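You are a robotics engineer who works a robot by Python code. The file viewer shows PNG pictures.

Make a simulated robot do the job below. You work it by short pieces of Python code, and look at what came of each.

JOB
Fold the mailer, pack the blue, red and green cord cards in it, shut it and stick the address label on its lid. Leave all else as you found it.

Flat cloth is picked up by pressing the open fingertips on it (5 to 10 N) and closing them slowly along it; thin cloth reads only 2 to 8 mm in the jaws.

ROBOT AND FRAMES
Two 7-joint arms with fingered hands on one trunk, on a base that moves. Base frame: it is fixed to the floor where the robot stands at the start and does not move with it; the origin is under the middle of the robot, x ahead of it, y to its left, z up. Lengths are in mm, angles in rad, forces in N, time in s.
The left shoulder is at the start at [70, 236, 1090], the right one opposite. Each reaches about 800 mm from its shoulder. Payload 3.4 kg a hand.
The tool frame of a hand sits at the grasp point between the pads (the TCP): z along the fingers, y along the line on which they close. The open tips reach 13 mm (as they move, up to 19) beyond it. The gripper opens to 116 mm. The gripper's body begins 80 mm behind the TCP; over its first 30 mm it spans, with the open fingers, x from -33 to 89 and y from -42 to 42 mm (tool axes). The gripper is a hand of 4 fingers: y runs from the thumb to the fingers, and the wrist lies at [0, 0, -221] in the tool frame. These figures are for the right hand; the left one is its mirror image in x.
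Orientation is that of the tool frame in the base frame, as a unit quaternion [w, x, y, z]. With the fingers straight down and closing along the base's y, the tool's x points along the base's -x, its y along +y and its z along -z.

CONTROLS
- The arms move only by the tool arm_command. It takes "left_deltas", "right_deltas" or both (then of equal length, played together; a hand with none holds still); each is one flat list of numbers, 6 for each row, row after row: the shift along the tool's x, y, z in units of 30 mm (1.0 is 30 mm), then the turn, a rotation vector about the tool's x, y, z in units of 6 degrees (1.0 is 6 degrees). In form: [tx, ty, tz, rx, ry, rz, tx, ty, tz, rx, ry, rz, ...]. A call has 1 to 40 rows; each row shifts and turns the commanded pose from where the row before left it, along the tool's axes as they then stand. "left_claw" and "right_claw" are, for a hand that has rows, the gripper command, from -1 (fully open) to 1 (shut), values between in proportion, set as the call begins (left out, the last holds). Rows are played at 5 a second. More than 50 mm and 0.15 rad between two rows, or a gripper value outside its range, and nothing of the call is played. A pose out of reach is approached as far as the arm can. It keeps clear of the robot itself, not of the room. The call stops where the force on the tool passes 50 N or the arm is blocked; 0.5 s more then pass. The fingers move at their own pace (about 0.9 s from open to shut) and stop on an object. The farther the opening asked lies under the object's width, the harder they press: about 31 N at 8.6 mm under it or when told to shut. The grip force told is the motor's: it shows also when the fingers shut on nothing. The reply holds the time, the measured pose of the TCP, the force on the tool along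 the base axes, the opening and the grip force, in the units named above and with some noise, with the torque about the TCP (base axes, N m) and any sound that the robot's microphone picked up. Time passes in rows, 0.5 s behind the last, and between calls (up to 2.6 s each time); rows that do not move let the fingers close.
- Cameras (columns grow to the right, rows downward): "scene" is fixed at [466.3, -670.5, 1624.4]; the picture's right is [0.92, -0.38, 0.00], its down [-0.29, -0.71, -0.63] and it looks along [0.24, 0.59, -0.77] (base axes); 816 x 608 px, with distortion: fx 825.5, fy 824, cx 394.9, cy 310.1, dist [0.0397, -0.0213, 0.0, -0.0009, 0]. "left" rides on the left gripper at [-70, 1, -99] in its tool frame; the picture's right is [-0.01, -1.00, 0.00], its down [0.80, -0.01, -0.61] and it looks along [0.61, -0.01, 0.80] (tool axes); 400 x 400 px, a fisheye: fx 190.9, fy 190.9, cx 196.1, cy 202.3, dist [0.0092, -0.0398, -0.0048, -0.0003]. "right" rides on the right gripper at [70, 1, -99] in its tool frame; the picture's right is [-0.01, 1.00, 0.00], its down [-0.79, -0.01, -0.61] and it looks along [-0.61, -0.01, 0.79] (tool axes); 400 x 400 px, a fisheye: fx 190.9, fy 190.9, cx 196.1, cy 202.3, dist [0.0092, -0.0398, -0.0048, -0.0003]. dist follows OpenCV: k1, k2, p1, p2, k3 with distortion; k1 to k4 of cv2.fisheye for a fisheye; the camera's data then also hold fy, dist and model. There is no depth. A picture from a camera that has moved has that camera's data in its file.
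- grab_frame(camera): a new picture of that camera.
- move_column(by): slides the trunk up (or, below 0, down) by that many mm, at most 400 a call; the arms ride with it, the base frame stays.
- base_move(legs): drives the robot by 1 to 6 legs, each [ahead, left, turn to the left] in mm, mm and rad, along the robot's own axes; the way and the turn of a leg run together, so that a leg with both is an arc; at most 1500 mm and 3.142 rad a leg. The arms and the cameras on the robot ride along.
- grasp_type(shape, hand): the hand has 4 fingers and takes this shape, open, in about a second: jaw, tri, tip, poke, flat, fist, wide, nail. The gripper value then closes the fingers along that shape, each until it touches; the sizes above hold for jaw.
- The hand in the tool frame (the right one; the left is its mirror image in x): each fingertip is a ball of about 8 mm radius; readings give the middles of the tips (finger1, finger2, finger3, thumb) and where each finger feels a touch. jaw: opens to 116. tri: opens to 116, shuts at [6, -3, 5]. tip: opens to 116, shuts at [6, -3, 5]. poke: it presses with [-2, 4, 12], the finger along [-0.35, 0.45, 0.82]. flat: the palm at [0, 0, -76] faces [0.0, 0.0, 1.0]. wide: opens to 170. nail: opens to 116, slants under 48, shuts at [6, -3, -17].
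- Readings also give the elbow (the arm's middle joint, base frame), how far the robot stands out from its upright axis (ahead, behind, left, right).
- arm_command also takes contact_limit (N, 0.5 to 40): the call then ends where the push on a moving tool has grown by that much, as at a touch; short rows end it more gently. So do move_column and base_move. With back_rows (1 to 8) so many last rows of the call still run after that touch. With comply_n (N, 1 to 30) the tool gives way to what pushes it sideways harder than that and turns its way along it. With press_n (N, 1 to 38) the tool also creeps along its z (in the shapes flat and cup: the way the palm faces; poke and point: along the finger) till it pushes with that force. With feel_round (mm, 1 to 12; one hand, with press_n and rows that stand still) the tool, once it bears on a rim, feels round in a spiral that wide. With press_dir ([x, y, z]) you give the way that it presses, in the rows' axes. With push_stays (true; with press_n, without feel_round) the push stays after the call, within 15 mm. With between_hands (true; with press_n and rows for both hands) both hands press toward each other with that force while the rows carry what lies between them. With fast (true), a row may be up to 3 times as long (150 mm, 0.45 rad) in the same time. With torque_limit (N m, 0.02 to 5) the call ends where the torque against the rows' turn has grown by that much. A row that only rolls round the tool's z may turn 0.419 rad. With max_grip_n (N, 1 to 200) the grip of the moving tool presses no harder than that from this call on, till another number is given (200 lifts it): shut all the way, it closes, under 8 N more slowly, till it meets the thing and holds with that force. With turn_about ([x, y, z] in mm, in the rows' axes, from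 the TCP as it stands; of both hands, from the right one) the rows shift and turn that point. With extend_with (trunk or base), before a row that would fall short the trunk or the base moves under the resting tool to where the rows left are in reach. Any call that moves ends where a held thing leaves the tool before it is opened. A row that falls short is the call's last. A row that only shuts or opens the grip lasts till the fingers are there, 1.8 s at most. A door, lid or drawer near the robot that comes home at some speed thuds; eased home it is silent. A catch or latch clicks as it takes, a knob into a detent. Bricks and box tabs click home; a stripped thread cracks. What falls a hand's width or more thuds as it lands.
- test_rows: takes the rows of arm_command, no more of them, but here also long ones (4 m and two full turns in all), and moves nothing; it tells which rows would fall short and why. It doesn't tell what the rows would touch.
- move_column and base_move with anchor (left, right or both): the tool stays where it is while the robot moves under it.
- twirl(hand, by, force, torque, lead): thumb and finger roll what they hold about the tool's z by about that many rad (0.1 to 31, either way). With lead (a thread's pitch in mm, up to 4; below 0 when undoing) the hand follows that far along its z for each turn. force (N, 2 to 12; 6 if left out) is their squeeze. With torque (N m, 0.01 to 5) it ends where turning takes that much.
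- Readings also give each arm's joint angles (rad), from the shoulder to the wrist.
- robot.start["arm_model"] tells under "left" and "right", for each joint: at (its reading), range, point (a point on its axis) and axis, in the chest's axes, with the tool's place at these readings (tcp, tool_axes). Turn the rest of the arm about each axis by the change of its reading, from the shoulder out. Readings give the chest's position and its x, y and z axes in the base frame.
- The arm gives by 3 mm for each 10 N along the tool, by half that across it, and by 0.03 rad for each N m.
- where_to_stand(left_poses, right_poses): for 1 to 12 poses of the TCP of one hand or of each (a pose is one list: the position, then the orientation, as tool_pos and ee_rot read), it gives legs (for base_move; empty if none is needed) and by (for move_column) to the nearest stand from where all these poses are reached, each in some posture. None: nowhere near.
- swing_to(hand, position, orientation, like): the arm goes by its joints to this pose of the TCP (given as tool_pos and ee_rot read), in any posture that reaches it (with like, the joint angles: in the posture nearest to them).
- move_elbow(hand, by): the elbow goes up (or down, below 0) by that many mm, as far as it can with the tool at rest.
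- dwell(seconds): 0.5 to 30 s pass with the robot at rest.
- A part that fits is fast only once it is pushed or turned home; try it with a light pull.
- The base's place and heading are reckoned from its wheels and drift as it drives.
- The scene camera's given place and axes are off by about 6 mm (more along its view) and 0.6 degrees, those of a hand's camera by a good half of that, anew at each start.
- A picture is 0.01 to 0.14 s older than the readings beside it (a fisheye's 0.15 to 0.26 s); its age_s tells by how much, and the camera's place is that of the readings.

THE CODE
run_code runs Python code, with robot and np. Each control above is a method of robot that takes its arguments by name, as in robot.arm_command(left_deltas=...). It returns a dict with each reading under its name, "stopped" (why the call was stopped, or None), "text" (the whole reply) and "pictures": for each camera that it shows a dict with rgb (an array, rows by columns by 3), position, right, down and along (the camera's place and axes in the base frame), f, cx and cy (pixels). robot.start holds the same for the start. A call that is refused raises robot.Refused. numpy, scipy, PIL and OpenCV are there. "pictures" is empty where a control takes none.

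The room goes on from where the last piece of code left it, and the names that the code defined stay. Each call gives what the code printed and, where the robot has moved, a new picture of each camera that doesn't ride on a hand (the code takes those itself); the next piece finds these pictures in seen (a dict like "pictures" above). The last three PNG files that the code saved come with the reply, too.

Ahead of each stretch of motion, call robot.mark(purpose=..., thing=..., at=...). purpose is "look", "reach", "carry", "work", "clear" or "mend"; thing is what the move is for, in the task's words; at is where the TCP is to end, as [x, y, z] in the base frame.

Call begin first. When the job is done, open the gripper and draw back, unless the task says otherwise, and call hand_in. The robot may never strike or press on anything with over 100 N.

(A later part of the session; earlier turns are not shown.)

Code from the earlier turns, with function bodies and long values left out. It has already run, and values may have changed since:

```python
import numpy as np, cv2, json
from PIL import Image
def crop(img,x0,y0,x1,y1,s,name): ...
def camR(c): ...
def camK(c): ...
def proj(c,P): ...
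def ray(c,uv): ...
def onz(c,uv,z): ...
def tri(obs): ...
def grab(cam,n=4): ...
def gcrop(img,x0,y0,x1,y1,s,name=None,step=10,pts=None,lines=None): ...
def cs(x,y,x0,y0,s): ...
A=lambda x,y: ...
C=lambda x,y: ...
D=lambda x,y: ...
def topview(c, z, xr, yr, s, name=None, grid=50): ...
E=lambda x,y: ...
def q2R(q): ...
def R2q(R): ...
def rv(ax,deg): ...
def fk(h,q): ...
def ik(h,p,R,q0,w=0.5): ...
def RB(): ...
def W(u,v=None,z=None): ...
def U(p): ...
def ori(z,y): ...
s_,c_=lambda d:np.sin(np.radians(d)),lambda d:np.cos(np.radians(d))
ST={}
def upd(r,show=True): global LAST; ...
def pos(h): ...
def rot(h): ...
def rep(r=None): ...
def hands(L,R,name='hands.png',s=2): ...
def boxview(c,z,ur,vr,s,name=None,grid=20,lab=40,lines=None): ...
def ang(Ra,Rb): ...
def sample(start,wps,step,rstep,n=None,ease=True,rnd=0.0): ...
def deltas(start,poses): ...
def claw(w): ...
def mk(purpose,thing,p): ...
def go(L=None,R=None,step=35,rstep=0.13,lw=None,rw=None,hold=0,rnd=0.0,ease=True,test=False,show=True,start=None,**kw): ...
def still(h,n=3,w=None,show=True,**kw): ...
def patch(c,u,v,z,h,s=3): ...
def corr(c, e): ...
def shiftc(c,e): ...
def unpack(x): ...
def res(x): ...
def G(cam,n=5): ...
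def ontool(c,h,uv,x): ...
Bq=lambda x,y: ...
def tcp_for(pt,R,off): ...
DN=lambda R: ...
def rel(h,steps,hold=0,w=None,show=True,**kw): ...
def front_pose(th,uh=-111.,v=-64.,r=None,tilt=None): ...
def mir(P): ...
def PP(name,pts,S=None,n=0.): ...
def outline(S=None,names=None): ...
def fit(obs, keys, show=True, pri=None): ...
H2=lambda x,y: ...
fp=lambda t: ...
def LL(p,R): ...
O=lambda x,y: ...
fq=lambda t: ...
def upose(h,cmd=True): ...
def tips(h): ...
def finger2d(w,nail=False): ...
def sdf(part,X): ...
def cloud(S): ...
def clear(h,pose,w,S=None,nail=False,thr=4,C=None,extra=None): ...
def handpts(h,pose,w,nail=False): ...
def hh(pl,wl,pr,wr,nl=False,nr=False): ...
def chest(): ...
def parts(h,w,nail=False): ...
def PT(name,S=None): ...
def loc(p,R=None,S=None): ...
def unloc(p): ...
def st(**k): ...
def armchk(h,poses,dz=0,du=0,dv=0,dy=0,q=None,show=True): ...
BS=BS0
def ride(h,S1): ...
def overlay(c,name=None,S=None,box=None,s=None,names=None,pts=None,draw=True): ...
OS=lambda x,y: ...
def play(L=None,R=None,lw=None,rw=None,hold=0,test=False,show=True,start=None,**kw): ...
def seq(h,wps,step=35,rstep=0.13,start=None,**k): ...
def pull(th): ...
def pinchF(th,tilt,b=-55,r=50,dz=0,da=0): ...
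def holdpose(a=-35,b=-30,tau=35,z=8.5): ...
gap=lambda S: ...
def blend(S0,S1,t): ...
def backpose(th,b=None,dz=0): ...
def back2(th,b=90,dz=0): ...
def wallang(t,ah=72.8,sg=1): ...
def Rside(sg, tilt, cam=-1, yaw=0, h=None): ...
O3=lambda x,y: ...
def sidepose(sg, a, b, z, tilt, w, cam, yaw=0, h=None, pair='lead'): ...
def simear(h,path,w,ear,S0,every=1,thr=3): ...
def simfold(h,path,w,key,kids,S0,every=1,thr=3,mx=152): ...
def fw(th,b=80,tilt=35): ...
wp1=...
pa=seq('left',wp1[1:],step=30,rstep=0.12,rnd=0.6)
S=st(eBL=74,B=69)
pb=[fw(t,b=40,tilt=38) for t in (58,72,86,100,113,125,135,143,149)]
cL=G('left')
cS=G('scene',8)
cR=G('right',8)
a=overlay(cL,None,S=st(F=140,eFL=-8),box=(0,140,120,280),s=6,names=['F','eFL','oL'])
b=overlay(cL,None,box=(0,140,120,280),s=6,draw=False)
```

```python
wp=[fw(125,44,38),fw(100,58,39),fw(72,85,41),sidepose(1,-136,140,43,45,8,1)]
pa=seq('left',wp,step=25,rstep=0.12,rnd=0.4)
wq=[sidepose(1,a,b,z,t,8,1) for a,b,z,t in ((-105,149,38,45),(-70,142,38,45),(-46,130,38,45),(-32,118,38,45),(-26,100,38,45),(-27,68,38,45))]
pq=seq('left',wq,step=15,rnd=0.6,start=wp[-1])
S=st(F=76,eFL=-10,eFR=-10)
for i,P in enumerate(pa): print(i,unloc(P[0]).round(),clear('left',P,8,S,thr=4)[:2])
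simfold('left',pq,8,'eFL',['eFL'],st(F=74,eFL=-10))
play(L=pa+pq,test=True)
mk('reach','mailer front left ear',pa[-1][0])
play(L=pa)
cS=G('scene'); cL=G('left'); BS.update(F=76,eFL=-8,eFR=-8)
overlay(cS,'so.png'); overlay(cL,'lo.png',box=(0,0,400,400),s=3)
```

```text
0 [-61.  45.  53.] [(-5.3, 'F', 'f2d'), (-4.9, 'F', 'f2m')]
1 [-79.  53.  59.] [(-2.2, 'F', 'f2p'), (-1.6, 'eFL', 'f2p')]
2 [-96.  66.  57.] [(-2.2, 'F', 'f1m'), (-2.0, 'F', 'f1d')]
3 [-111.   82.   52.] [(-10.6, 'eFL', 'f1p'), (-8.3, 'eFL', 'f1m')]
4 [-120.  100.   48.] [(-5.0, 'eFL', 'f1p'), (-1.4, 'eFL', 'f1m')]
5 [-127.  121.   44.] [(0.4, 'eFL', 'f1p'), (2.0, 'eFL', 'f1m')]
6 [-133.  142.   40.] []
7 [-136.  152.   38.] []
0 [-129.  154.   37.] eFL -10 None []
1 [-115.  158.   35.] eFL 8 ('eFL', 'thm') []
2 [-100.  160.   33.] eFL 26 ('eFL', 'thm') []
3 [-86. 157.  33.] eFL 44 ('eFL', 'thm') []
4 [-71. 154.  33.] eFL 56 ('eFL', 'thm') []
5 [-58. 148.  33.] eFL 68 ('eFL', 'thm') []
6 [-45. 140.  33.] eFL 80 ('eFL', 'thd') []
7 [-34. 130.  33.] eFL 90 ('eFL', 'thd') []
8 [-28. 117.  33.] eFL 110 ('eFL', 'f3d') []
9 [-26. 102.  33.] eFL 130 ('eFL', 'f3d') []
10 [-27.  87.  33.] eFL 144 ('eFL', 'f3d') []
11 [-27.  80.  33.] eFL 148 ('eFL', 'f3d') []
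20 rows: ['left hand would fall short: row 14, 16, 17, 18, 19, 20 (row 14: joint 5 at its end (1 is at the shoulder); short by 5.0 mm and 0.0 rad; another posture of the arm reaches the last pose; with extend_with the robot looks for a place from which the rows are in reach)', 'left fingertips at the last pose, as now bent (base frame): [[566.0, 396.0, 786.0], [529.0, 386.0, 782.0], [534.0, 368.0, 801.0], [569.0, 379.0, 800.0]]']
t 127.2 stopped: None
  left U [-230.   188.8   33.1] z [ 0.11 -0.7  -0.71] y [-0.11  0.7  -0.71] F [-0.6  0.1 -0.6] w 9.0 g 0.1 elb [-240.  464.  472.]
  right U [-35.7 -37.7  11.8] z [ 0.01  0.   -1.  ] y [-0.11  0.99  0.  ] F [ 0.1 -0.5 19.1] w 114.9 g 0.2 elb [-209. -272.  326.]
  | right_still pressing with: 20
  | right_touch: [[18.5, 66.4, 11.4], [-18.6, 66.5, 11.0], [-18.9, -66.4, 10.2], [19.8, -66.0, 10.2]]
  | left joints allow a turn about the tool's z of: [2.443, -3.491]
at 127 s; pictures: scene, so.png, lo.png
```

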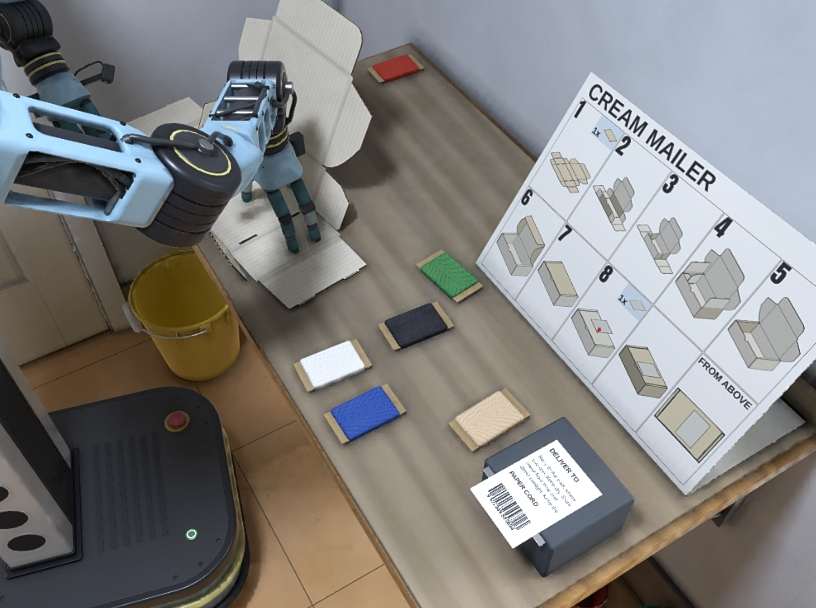

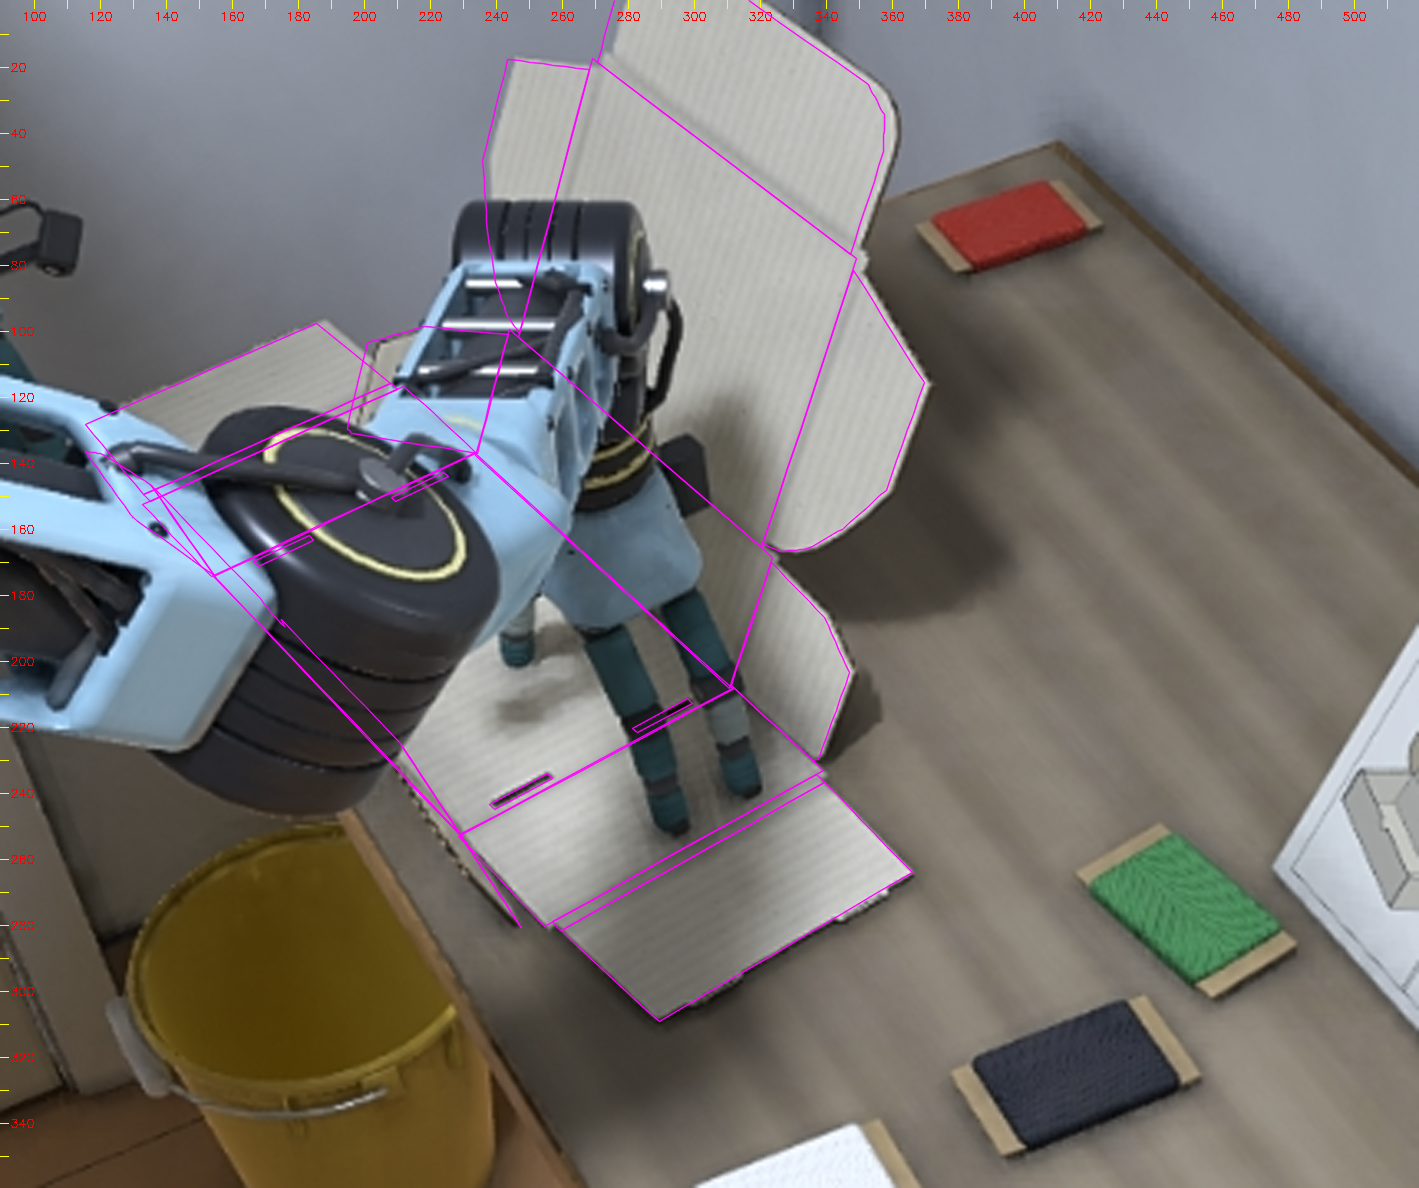

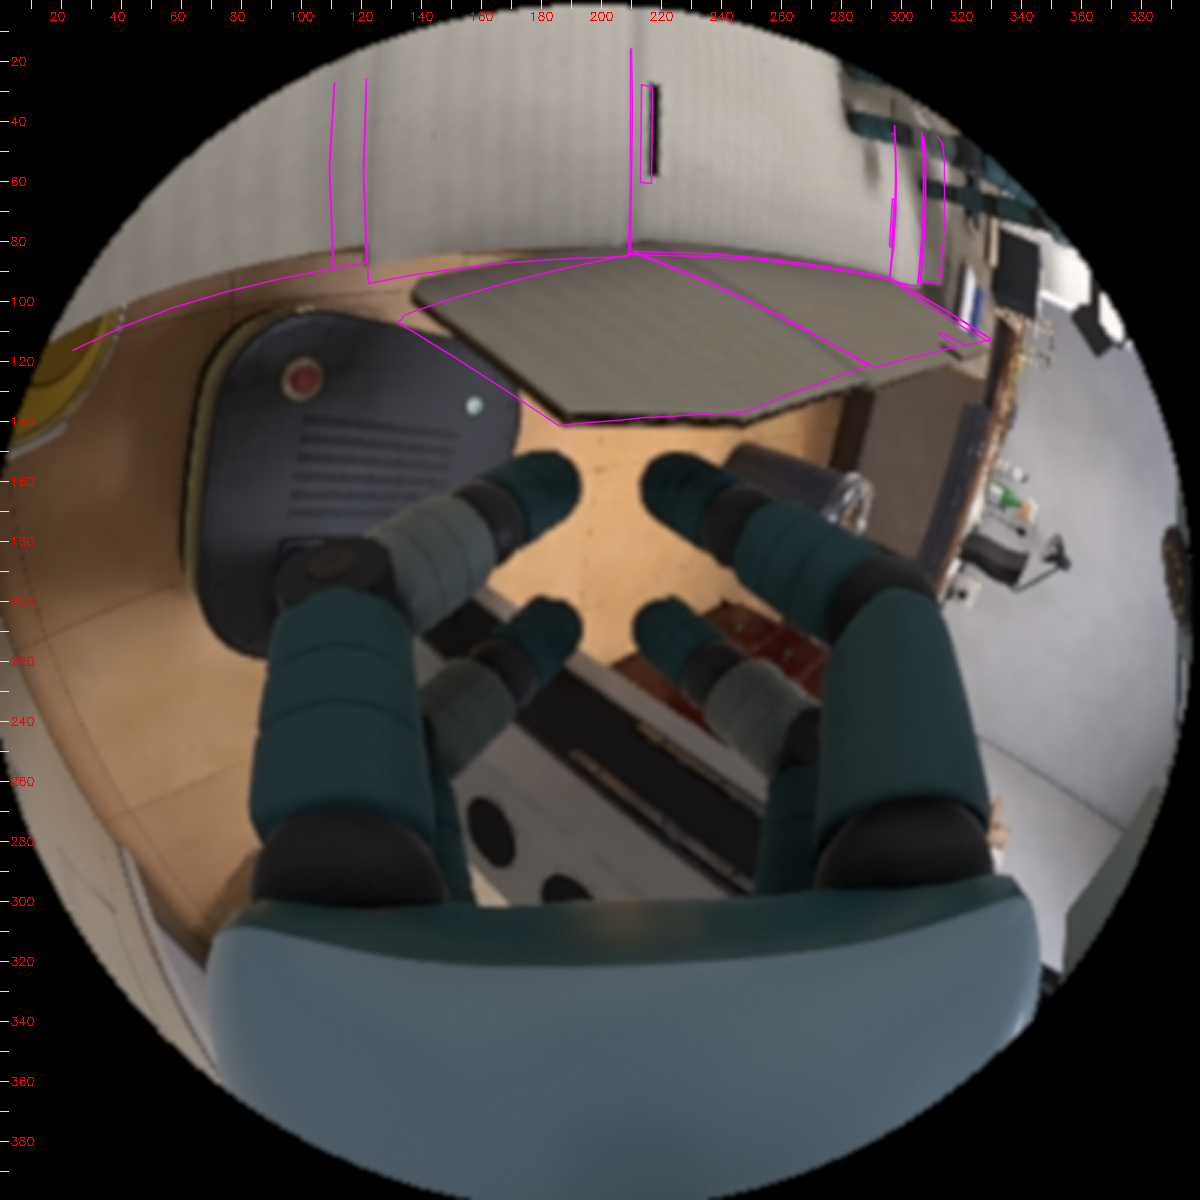

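```python
print(ST['left_joint angles'])
obs=[(cL,O3(566,418),'eFL',(-122,175)),(cL,O3(414,295),'eFL',(-75.5,174)),(cL,O3(740,421),'eFL',(-135,150)),(cL,O3(870,387),'F',(-139.7,108.5)),(cL,O3(654,85),'base',(-22.8,104.8)),(cL,O3(654,176),'base',(-52.8,104.8)),(cL,O3(365,247),'sL',(-69.5,179))]
sv=dict(BS); fit(obs,['u','v','F','eFL']); BS.update(u=(sv['u']+BS['u'])/2,v=(sv['v']+BS['v'])/2)
for tl in ((50,55,60,60,60,60),(55,65,65,65,62,60),(45,40,35,30,25,20),(35,20,10,5,0,0)):
    wq=[sidepose(1,a,b,z,t,8,1) for (a,b,z),t in zip(((-105,149,41),(-70,142,41),(-46,130,41),(-32,118,41),(-26,100,41),(-27,68,40)),tl)]
    pq=seq('left',wq,step=15,rnd=0.6); print(tl); play(L=pq,test=True)
```

```text
[0.188, 1.59, -1.695, 2.096, -2.328, -0.323, -0.445]
{'u': -71.1, 'v': 55.2, 'F': 70.2, 'eFL': -5.7} [0.3 1.  0.3 1.  0.8 0.6 3. ]
(50, 55, 60, 60, 60, 60)
12 rows: ['every row is in reach', 'left fingertips at the last pose, as now bent (base frame): [[567.0, 390.0, 785.0], [531.0, 379.0, 785.0], [535.0, 366.0, 808.0], [570.0, 377.0, 808.0]]']
(55, 65, 65, 65, 62, 60)
12 rows: ['every row is in reach', 'left fingertips at the last pose, as now bent (base frame): [[567.0, 390.0, 785.0], [531.0, 379.0, 785.0], [535.0, 366.0, 808.0], [570.0, 377.0, 808.0]]']
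(45, 40, 35, 30, 25, 20)
12 rows: ['left hand would fall short: row 9, 10, 11, 12 (row 9: joint 1, 5 at its end (1 is at the shoulder); short by 3.0 mm and 0.017 rad; another posture of the arm reaches the last pose; with extend_with the robot looks for a place from which the rows are in reach)', 'left fingertips at the last pose, as now bent (base frame): [[564.0, 400.0, 798.0], [528.0, 390.0, 798.0], [535.0, 365.0, 807.0], [570.0, 377.0, 807.0]]']
(35, 20, 10, 5, 0, 0)
13 rows: ['every row is in reach', 'left fingertips at the last pose, as now bent (base frame): [[564.0, 402.0, 807.0], [527.0, 391.0, 807.0], [535.0, 365.0, 807.0], [570.0, 376.0, 807.0]]']
at 127 s; pictures: scene
```

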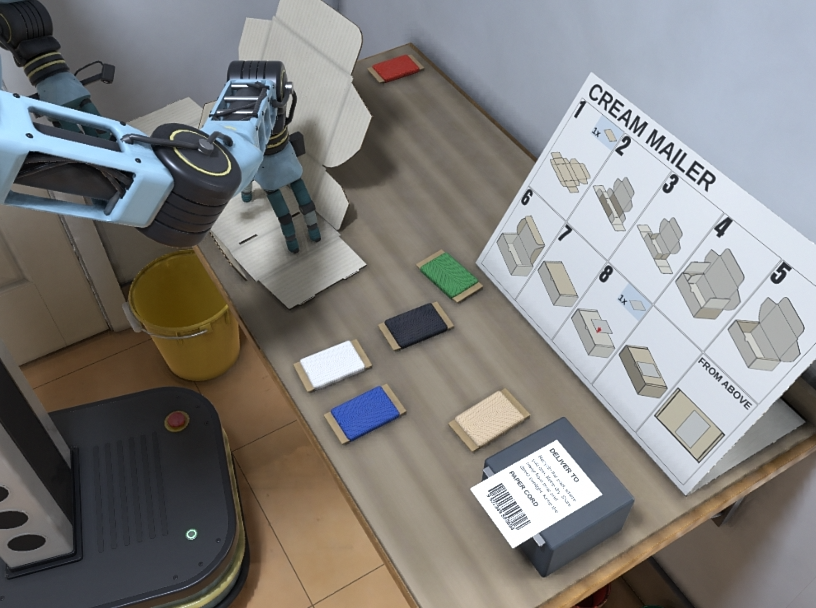

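```python
def chain(th,be,rho,off=8.8):
    d=lambda x:np.array([c_(x),s_(x)])
    p=np.array([110.5,0])+68.5*d(th)+6.5*d(th+be/2)+rho*d(th+be)
    return p+off*np.array([s_(th+be),-c_(th+be)])
def swS(sg,th,be,S=None):
    k='L' if sg>0 else 'R'; return dict(S or BS,**{'o'+k:th,'s'+k:be/2,'i'+k:be/2})
def swp(sg,th,be,rho,tilt,w,cam,a=0,db=0,dz=0):
    b,z=chain(th,be,rho); return sidepose(sg,a,sg*(b+db),z+dz,tilt,w,cam)
wq=[sidepose(1,a,b,z,t,8,1) for (a,b,z),t in zip(((-105,149,41),(-70,142,41),(-46,130,41),(-32,118,41),(-26,100,41),(-27,68,40)),(50,55,60,60,60,60))]
pq=seq('left',wq,step=15,rnd=0.6)
simfold('left',pq,8,'eFL',['eFL'],st(F=70,eFL=-5))
wr=[sidepose(1,-22,100,46,58,8,1),sidepose(1,-12,160,62,52,8,1),sidepose(1,-5,265,75,45,116,1),sidepose(1,0,276,20,43,116,1),sidepose(1,0,268,-19,43,116,1)]
ws=[sidepose(1,0,247,-18,43,116,1),swp(1,15,3,55,43,116,1,dz=-4),swp(1,35,4,55,43,116,1),swp(1,60,5,55,42,116,1),swp(1,90,6,55,38,70,1),swp(1,90,45,55,30,58,1),swp(1,90,90,55,20,58,1),swp(1,90,135,48,8,42,1),swp(1,90,180,36,0,8,1)]
allp=seq('left',wq+wr+ws,step=60,rstep=0.2); print(len(allp))
r=play(L=allp,test=True)
armchk('left',wq[-1:]+wr+ws); print(); armchk('left',wq[-1:]+wr+ws,q=[0.1,1.3,-1.13,1.67,-0.1,0.58,-2.48])
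```

```text
0 [-129.  156.   34.] eFL -5 None []
1 [-114.  159.   34.] eFL 13 ('eFL', 'thm') []
2 [-100.  159.   35.] eFL 31 ('eFL', 'thm') []
3 [-85. 156.  34.] eFL 45 ('eFL', 'thm') []
4 [-71. 152.  34.] eFL 57 ('eFL', 'thd') []
5 [-57. 146.  34.] eFL 71 ('eFL', 'thd') []
6 [-44. 139.  33.] eFL 81 ('eFL', 'thd') []
7 [-34. 129.  33.] eFL 91 ('eFL', 'thd') []
8 [-28. 115.  33.] eFL 109 ('eFL', 'f3d') []
9 [-26. 101.  33.] eFL 127 ('eFL', 'f3d') []
10 [-27.  86.  32.] eFL 141 ('eFL', 'f3d') []
11 [-27.  78.  32.] eFL 147 ('eFL', 'f3d') []
18
18 rows: ['left hand would fall short: row 5, 6, 7, 8, 9, 11, 12, 13, 14, 15, 16, 17, 18 (row 5: joint 3, 5 at its end (1 is at the shoulder); short by 21.0 mm and 0.035 rad; another posture of the arm reaches the last pose; with extend_with the robot looks for a place from which the rows are in reach)', 'left fingertips at the last pose, as now bent (base frame): [[582.0, 436.0, 800.0], [546.0, 425.0, 800.0], [553.0, 399.0, 799.0], [588.0, 410.0, 800.0]]']
  e 0.0 [ 0.56  1.34 -1.78  1.78 -2.77 -0.52  0.21] elb [-205.  444.  413.] wr [-139.  319.  143.]
  e 0.0 [ 0.58  1.42 -1.8   1.79 -2.84 -0.55  0.28] elb [-214.  453.  432.] wr [-139.  348.  156.]
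  e 0.0 [-0.96  1.66 -0.29  1.83 -2.86 -0.59  0.33] elb [-216.  461.  479.] wr [-136.  397.  192.]
  e 0.0 [-1.01  1.67 -0.41  1.45 -2.85 -0.89  0.28] elb [-217.  461.  479.] wr [-148.  522.  188.]
  e 31.5 [-1.15  1.6  -0.25  1.47 -2.86 -0.71  0.24] elb [-232.  465.  468.] wr [-164.  511.  174.]
  e 0.0 [ 0.4   1.25 -1.85  1.01 -2.86 -0.94  0.29] elb [-213.  436.  386.] wr [-143.  522.  102.]
  e 0.0 [ 0.46  1.27 -1.89  1.11 -2.86 -0.86  0.29] elb [-210.  438.  393.] wr [-139.  501.  103.]
  e 0.0 [ 0.89  1.42 -2.29  1.36 -2.86 -0.78  0.3 ] elb [-209.  453.  439.] wr [-138.  492.  145.]
  e 22.1 [ 1.22  1.52 -2.57  1.5  -2.86 -0.78  0.27] elb [-225.  462.  460.] wr [-148.  485.  166.]
  e 0.0 [-0.42  1.82 -0.86  1.87 -2.86 -0.56  0.38] elb [-209.  456.  529.] wr [-129.  432.  235.]
  e 0.0 [-0.47  1.96 -0.65  2.18 -2.83 -0.25  0.51] elb [-188.  440.  561.] wr [-115.  340.  283.]
  e 0.0 [-0.76  2.08 -0.27  2.28 -2.73  0.02  0.6 ] elb [-148.  412.  566.] wr [-105.  275.  297.]
  e 0.0 [-1.09  2.25  0.08  2.25 -2.64  0.25  0.72] elb [-97. 366. 549.] wr [-97. 218. 282.]
  e 14.1 [-1.15  2.57  0.09  2.21 -2.54  0.29  0.9 ] elb [-60. 290. 562.] wr [-88. 187. 276.]
  e 23.0 [-1.15  2.57  0.13  2.2  -2.21  0.39  0.6 ] elb [-59. 289. 562.] wr [-85. 179. 279.]

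  e 0.0 [-0.05  1.32 -1.09  1.78  0.02  0.49 -2.67] elb [-238.  451.  400.] wr [-139.  319.  143.]
  e 0.0 [-0.07  1.41 -1.09  1.79  0.07  0.54 -2.69] elb [-237.  458.  423.] wr [-139.  348.  156.]
  e 0.0 [-0.09  1.6  -1.11  1.83  0.12  0.58 -2.7 ] elb [-232.  466.  473.] wr [-136.  397.  192.]
  e 0.0 [-0.15  1.61 -1.18  1.45  0.15  0.87 -2.77] elb [-235.  467.  475.] wr [-148.  522.  188.]
  e 0.0 [-0.09  1.41 -1.19  1.2   0.01  0.9  -2.71] elb [-241.  459.  421.] wr [-144.  530.  141.]
  e 0.0 [-0.03  1.24 -1.21  1.01 -0.05  0.92 -2.7 ] elb [-243.  444.  379.] wr [-143.  522.  102.]
  e 0.0 [-0.03  1.27 -1.21  1.11 -0.06  0.85 -2.68] elb [-241.  446.  385.] wr [-139.  501.  103.]
  e 0.0 [-0.05  1.44 -1.21  1.36  0.01  0.77 -2.68] elb [-238.  461.  431.] wr [-138.  492.  145.]
  e 0.0 [-0.05  1.62 -1.22  1.61  0.07  0.69 -2.68] elb [-234.  467.  480.] wr [-135.  474.  192.]
  e 0.0 [-0.03  1.77 -1.17  1.87  0.05  0.55 -2.59] elb [-232.  465.  521.] wr [-129.  432.  235.]
  e 0.0 [-0.32  1.9  -0.76  2.18 -0.03  0.24 -2.33] elb [-205.  450.  552.] wr [-115.  340.  283.]
  e 0.0 [-0.76  2.08 -0.27  2.28  0.09 -0.01 -2.22] elb [-147.  411.  567.] wr [-105.  275.  297.]
  e 0.0 [-1.08  2.34  0.04  2.25  0.24 -0.22 -2.11] elb [-87. 348. 558.] wr [-97. 218. 282.]
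  e 14.1 [-1.15  2.57  0.09  2.21  0.6  -0.29 -2.24] elb [-60. 290. 562.] wr [-88. 187. 276.]
  e 22.9 [-1.15  2.57  0.12  2.2   0.93 -0.39 -2.54] elb [-59. 289. 562.] wr [-85. 179. 279.]
at 127 s; pictures: scene
```

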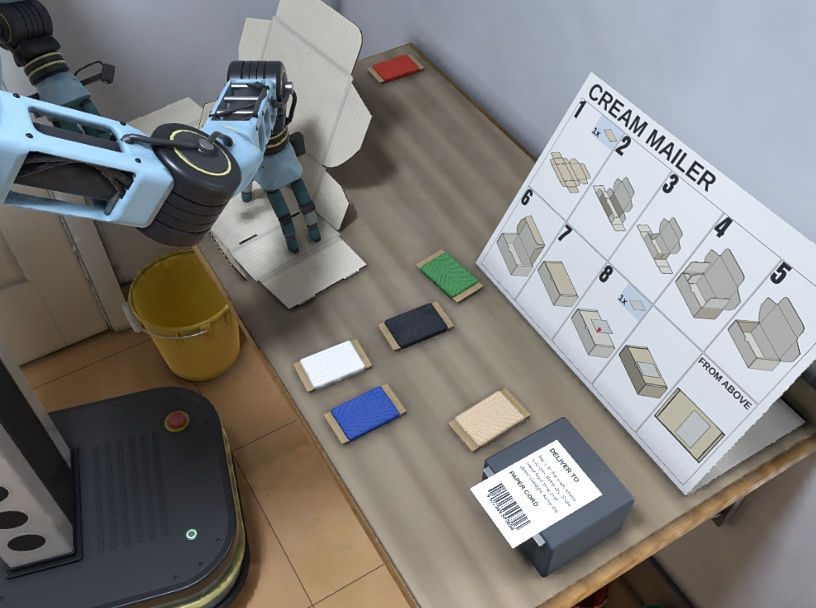

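```python
import re
def tst(h,poses):
    r=robot.test_rows(**{h+'_deltas':deltas(upose(h),poses)}); return r['text'].split('\n')[0][:230]
for tl in ((35,20,10,5,0,0),(38,30,22,15,12,12),(35,25,20,20,25,30),(30,15,15,25,35,45),(30,15,20,35,45,55)):
    wq=[sidepose(1,a,b,z,t,8,1) for (a,b,z),t in zip(((-105,149,35),(-70,142,30),(-46,130,30),(-32,118,30),(-26,100,30),(-27,68,32)),tl)]
    wr=[sidepose(1,-22,100,40,tl[-1],8,1),sidepose(1,-12,160,62,max(tl[-1],30),8,1),sidepose(1,-5,255,75,40,116,1),sidepose(1,0,272,20,42,116,1),sidepose(1,0,268,-19,43,116,1)]
    allp=wq+wr+ws; print(tl,len(allp),tst('left',allp))
```

```text
(35, 20, 10, 5, 0, 0) 20 every row is in reach
(38, 30, 22, 15, 12, 12) 20 every row is in reach
(35, 25, 20, 20, 25, 30) 20 every row is in reach
(30, 15, 15, 25, 35, 45) 20 every row is in reach
(30, 15, 20, 35, 45, 55) 20 every row is in reach
at 127 s; pictures: scene
```

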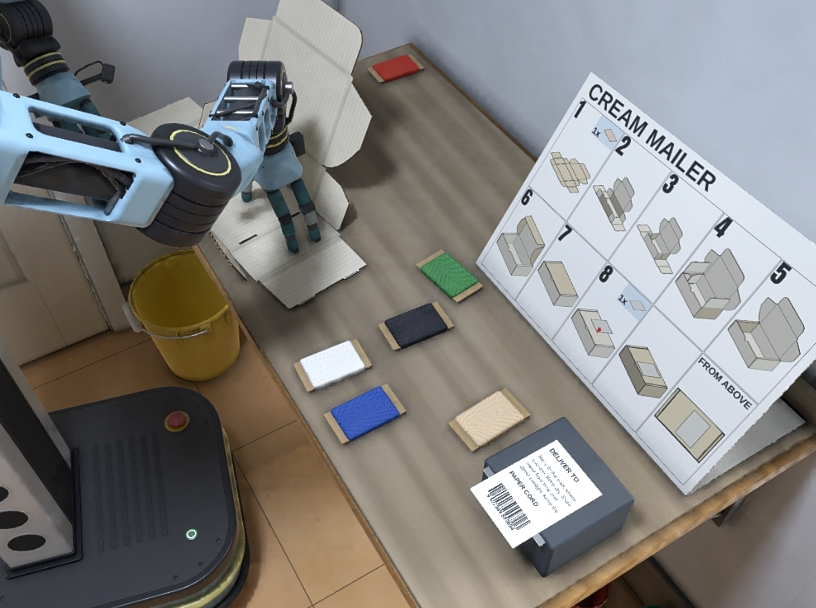

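```python
wq=[sidepose(1,a,b,z,t,8,1) for (a,b,z),t in zip(((-112,156,32),(-72,154,26),(-48,141,26),(-32,124,26),(-26,100,27),(-30,67,29)),(30,15,15,25,35,45))]
pq=seq('left',wq,step=17,rstep=0.11,rnd=0.6)
simfold('left',pq,8,'eFL',['eFL'],st(F=68,eFL=-5))
wr=[sidepose(1,-22,100,40,45,8,1),sidepose(1,-12,160,62,45,8,1),sidepose(1,-5,255,75,42,116,1),sidepose(1,0,272,20,42,116,1),sidepose(1,0,268,-19,43,116,1)]
res=tst('left',pq+wr+ws); print(res)
if res.startswith('every'):
    mk('work','mailer front left ear',pq[-1][0]); play(L=pq); print(ST['left_joint angles'])
    cL=G('left'); overlay(cL,'lo.png',S=st(eFL=143,F=66),box=(0,0,400,400),s=3)
```

```text
0 [-131.  157.   33.] eFL -5 None []
1 [-122.  163.   31.] eFL 7 ('eFL', 'thm') []
2 [-111.  168.   30.] eFL 21 ('eFL', 'thm') []
3 [-95. 168.  29.] eFL 43 ('eFL', 'thm') []
4 [-79. 167.  28.] eFL 65 ('eFL', 'thp') []
5 [-64. 163.  28.] eFL 77 ('eFL', 'thp') []
6 [-50. 155.  28.] eFL 87 ('eFL', 'thp') []
7 [-40. 145.  27.] eFL 91 ('eFL', 'f3p') []
8 [-32. 133.  25.] eFL 99 ('eFL', 'f3p') []
9 [-28. 119.  25.] eFL 109 ('eFL', 'f3d') []
10 [-27. 103.  24.] eFL 131 ('eFL', 'f3d') []
11 [-29.  87.  24.] eFL 147 ('eFL', 'f3d') []
12 [-30.  79.  24.] eFL 153 ('eFL', 'f3d') []
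every row is in reach
t 131.2 stopped: None
  left U [-119.6  127.9   30.7] z [ 0.1 -0.7 -0.7] y [-0.1   0.7  -0.71] F [-10.4   4.6   2.2] w 10.6 g 0.0 elb [-218.  454.  428.]
  right U [-33.5 -38.4  12.2] z [ 0.01  0.01 -1.  ] y [-0.09  1.    0.  ] F [ 4.9 -4.5 19.2] w 115.1 g 0.0 elb [-211. -276.  323.]
  | left_touch: [[-22.8, 15.8, 13.6], -, -, [-23.9, -18.4, 15.2]]
  | right_still pressing with: 20
  | right_touch: [[18.6, 67.6, 10.4], [-19.0, 66.2, 10.7], [-18.8, -65.4, 10.6], [19.0, -65.6, 11.2]]
  | left joints allow a turn about the tool's z of: [1.571, -6.283]
[0.403, 1.429, -1.534, 2.012, -0.424, 0.145, -2.142]
at 131 s; pictures: scene, lo.png
```

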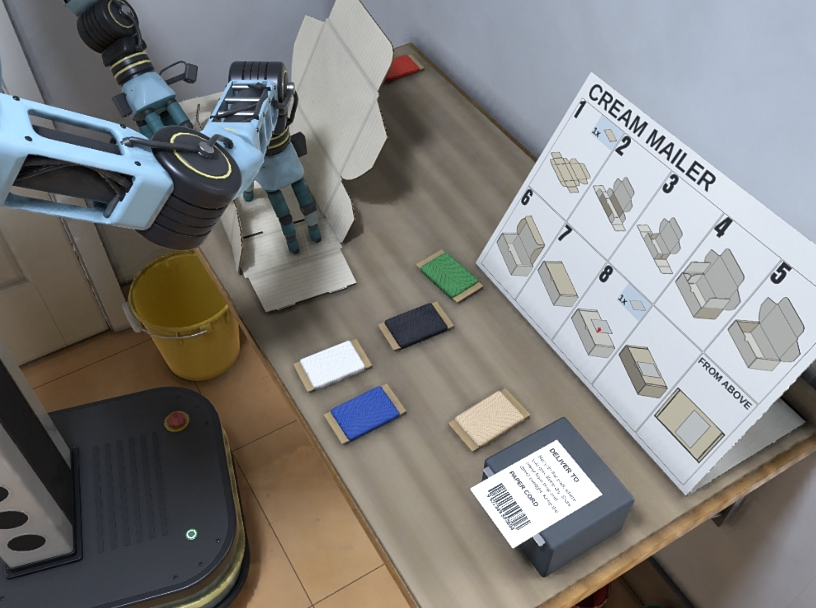

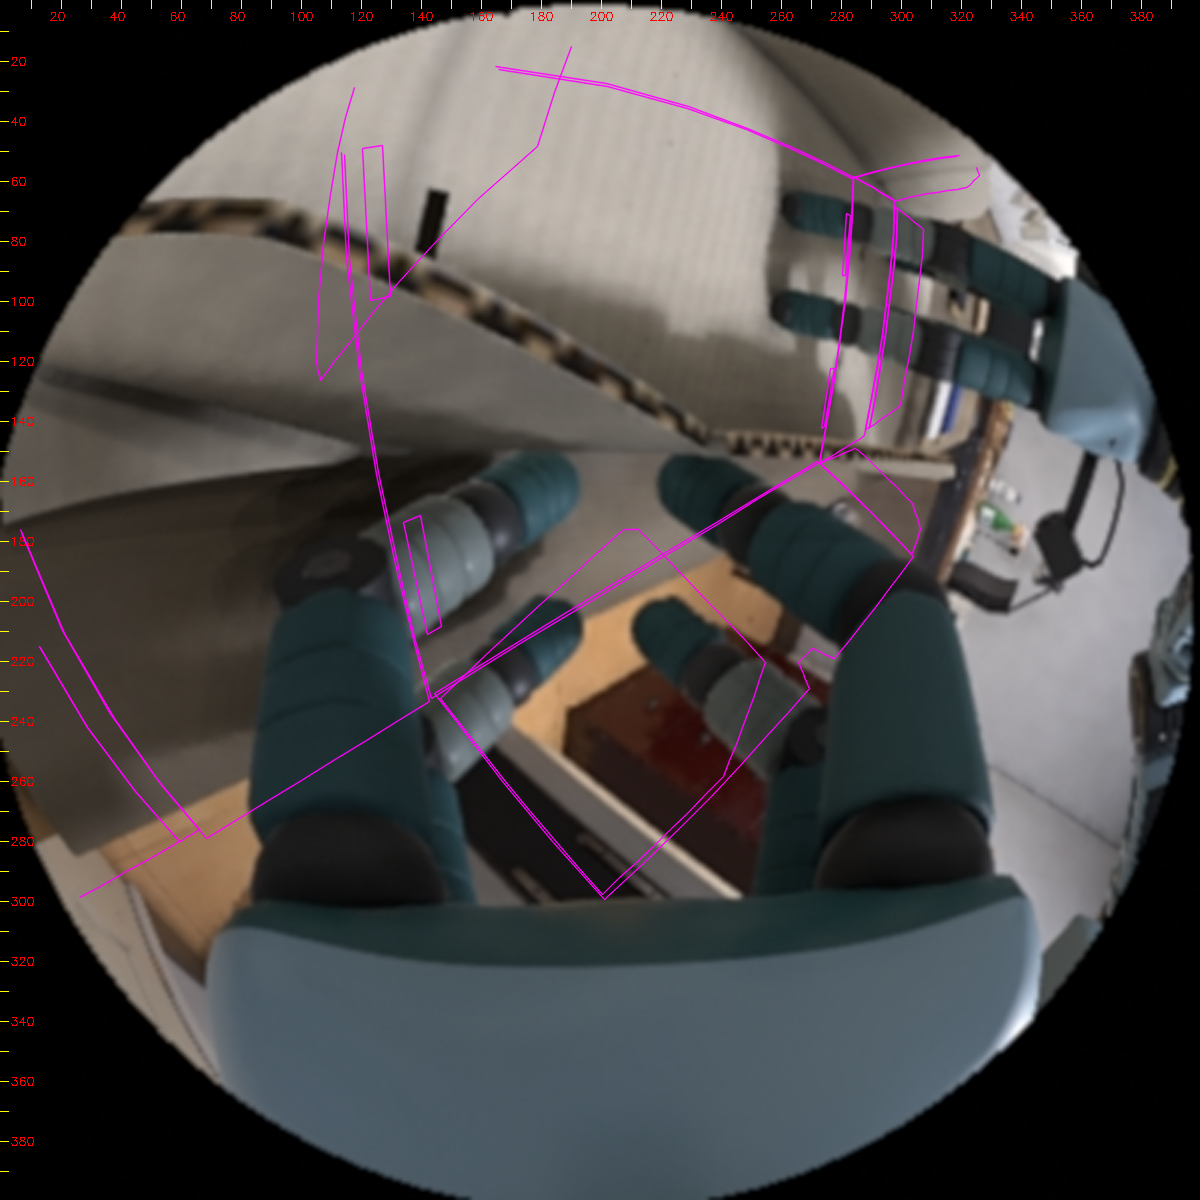

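```python
cS=G('scene',8); cR=G('right',8); cL=G('left',8)
overlay(cS,'so.png',draw=False); overlay(cR,'ro.png',box=(0,0,400,400),s=3,draw=False); overlay(cL,'lo.png',box=(0,0,400,400),s=3,draw=False)
```

```text
at 131 s; pictures: so.png, ro.png, lo.png
```

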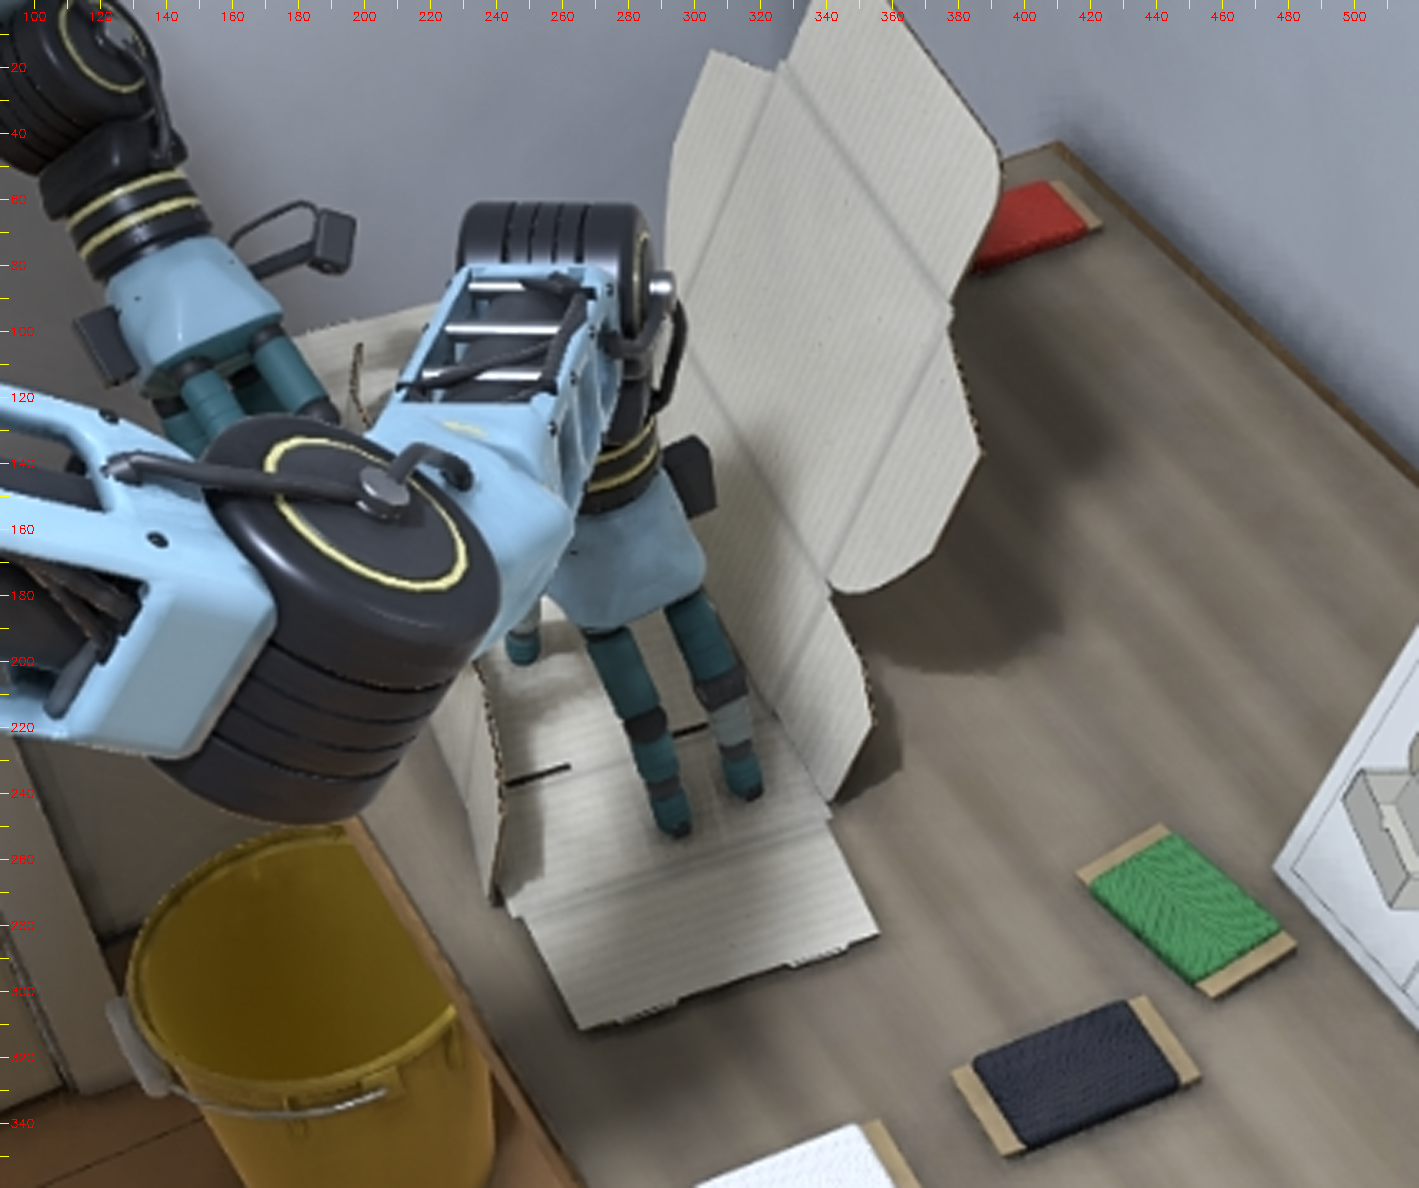

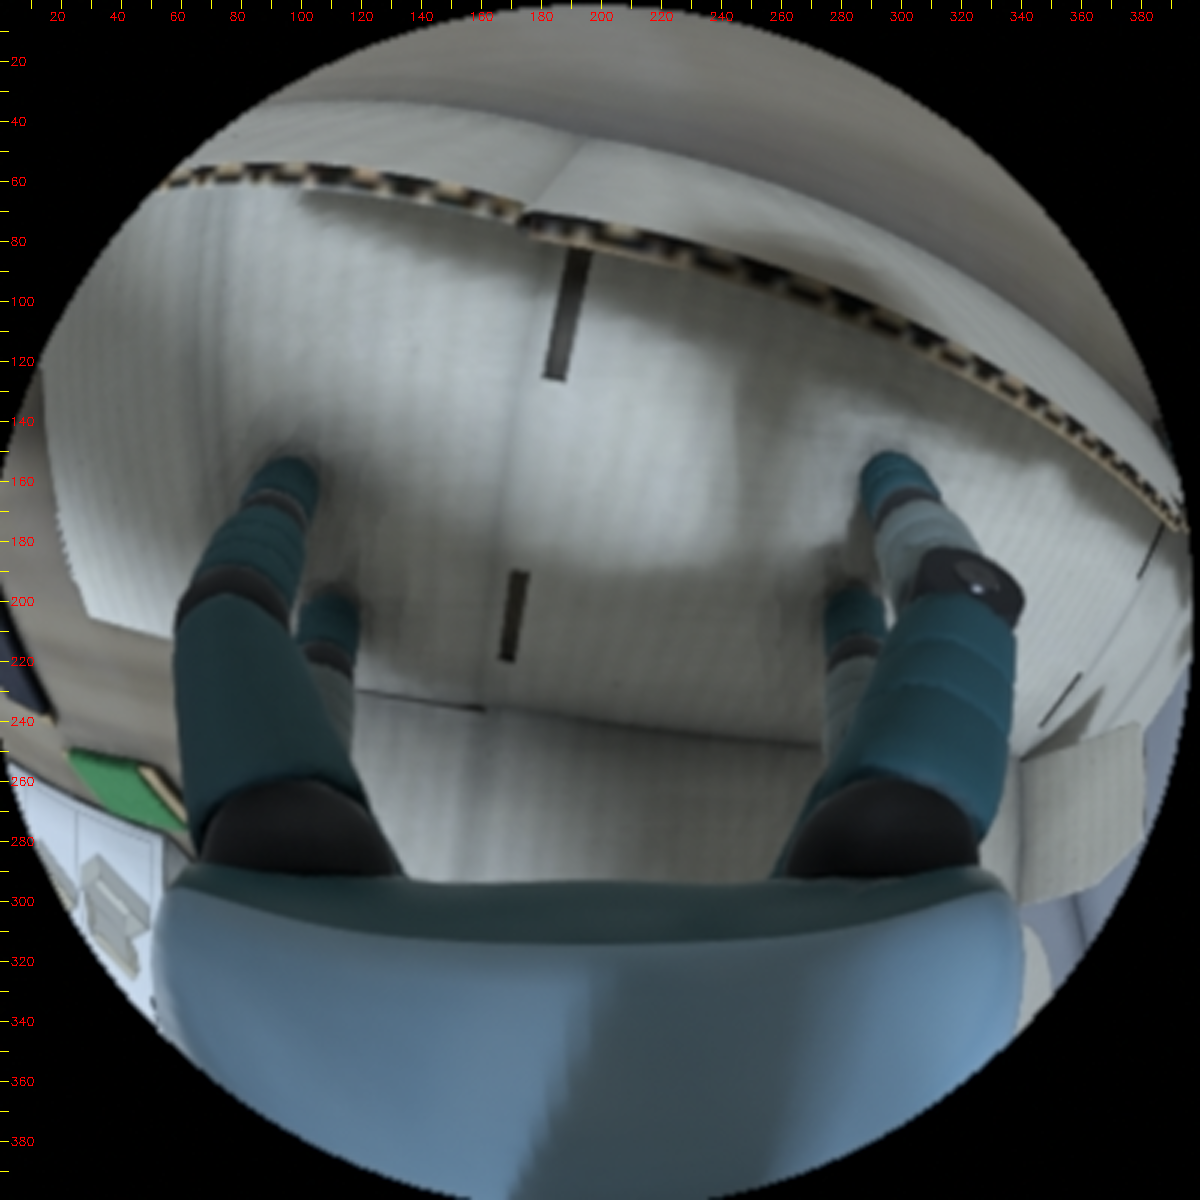

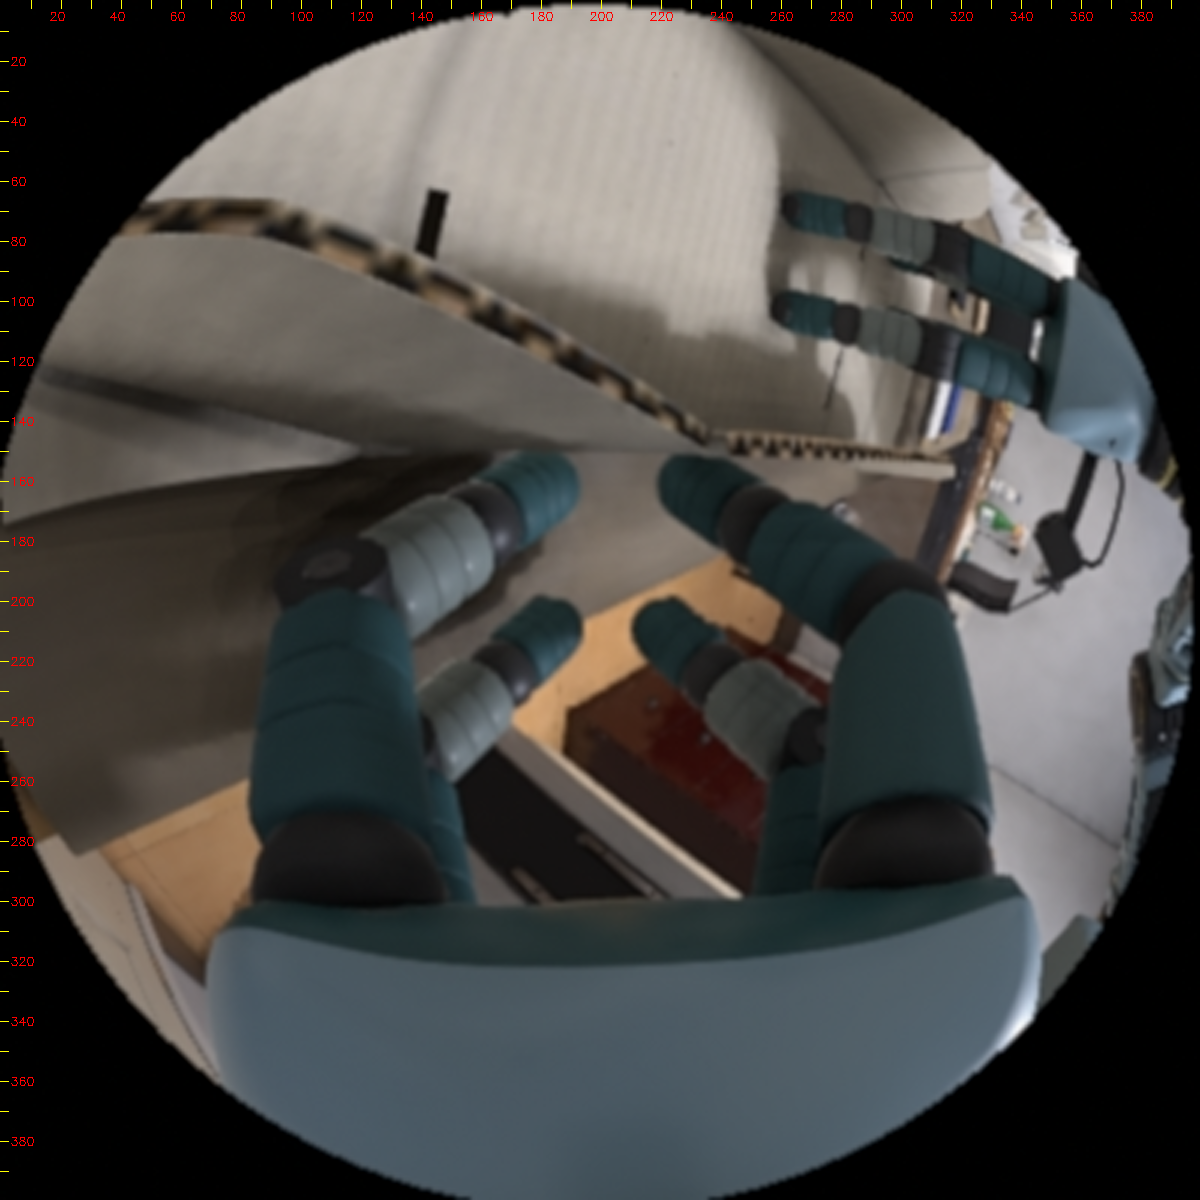

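```python
BS.update(u=-50,v=62,yaw=-5,F=105,eFL=10,eFR=-5)
obs=[(cS,OS(879,934),'iR',(66,-253.5)),(cS,OS(580,1030),'iR',(-66,-253.5)),(cS,OS(982,452),'wR',(253,-159.5)),(cS,OS(712,50),'wL',(253,159.5)),(cS,OS(358,343),'eFL',(-122,175)),
(cR,O3(519,572),'base',(22.8,-104.8)),(cR,O3(507,660),'base',(52.8,-104.8)),(cR,O3(555,380),'base',(-22.8,-104.8)),(cR,O3(1080,674),'base',(22.8,104.8)),(cR,O3(1042,726),'base',(52.8,104.8)),(cR,O3(1139,578),'base',(-22.8,104.8)),
(cR,O3(520,218),'F',(-139.7,-108.5)),(cR,O3(1140,724),'eBL',(75,174.5)),(cR,O3(1143,835),'eBL',(122,175)),(cR,O3(1102,880),'eBL',(135,150)),(cR,O3(1022,903),'eBL',(138.5,109)),
(cL,O3(280,215),'eFL',(-135,150)),(cL,O3(715,437),'eFL',(-138.5,109)),(cL,O3(438,191),'base',(-22.8,104.8))]
fit(obs,['u','v','yaw','F','eFL','B','eBL'])
overlay(cS,'so.png'); overlay(cL,'lo.png',box=(0,0,400,400),s=3)
print(unloc(tips('left')).round(1)); print(unloc(tips('right')).round(1)); print(ST['left_torque'])
```

```text
{'u': -35.2, 'v': 54.0, 'yaw': -6.7, 'F': 106.0, 'eFL': 22.4, 'B': 62.0, 'eBL': 62.2} [1.4 0.3 2.7 2.6 5.8 0.4 0.6 0.8 2.3 2.7 2.6 0.8 1.6 3.  5.5 4.1 6.  9.4 6.6]
[[ -76.1   74.7   17.1]
 [-111.8   64.7   18.3]
 [-107.4   45.6   36.5]
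 [ -70.1   52.8   38.6]]
[[ -20.1  -31.     8.6]
 [  17.4  -23.4    9.1]
 [  44.9 -150.6    7.5]
 [   7.7 -159.6    6.7]]
[0.0, -0.02, 0.04]
at 131 s; pictures: so.png, lo.png
```

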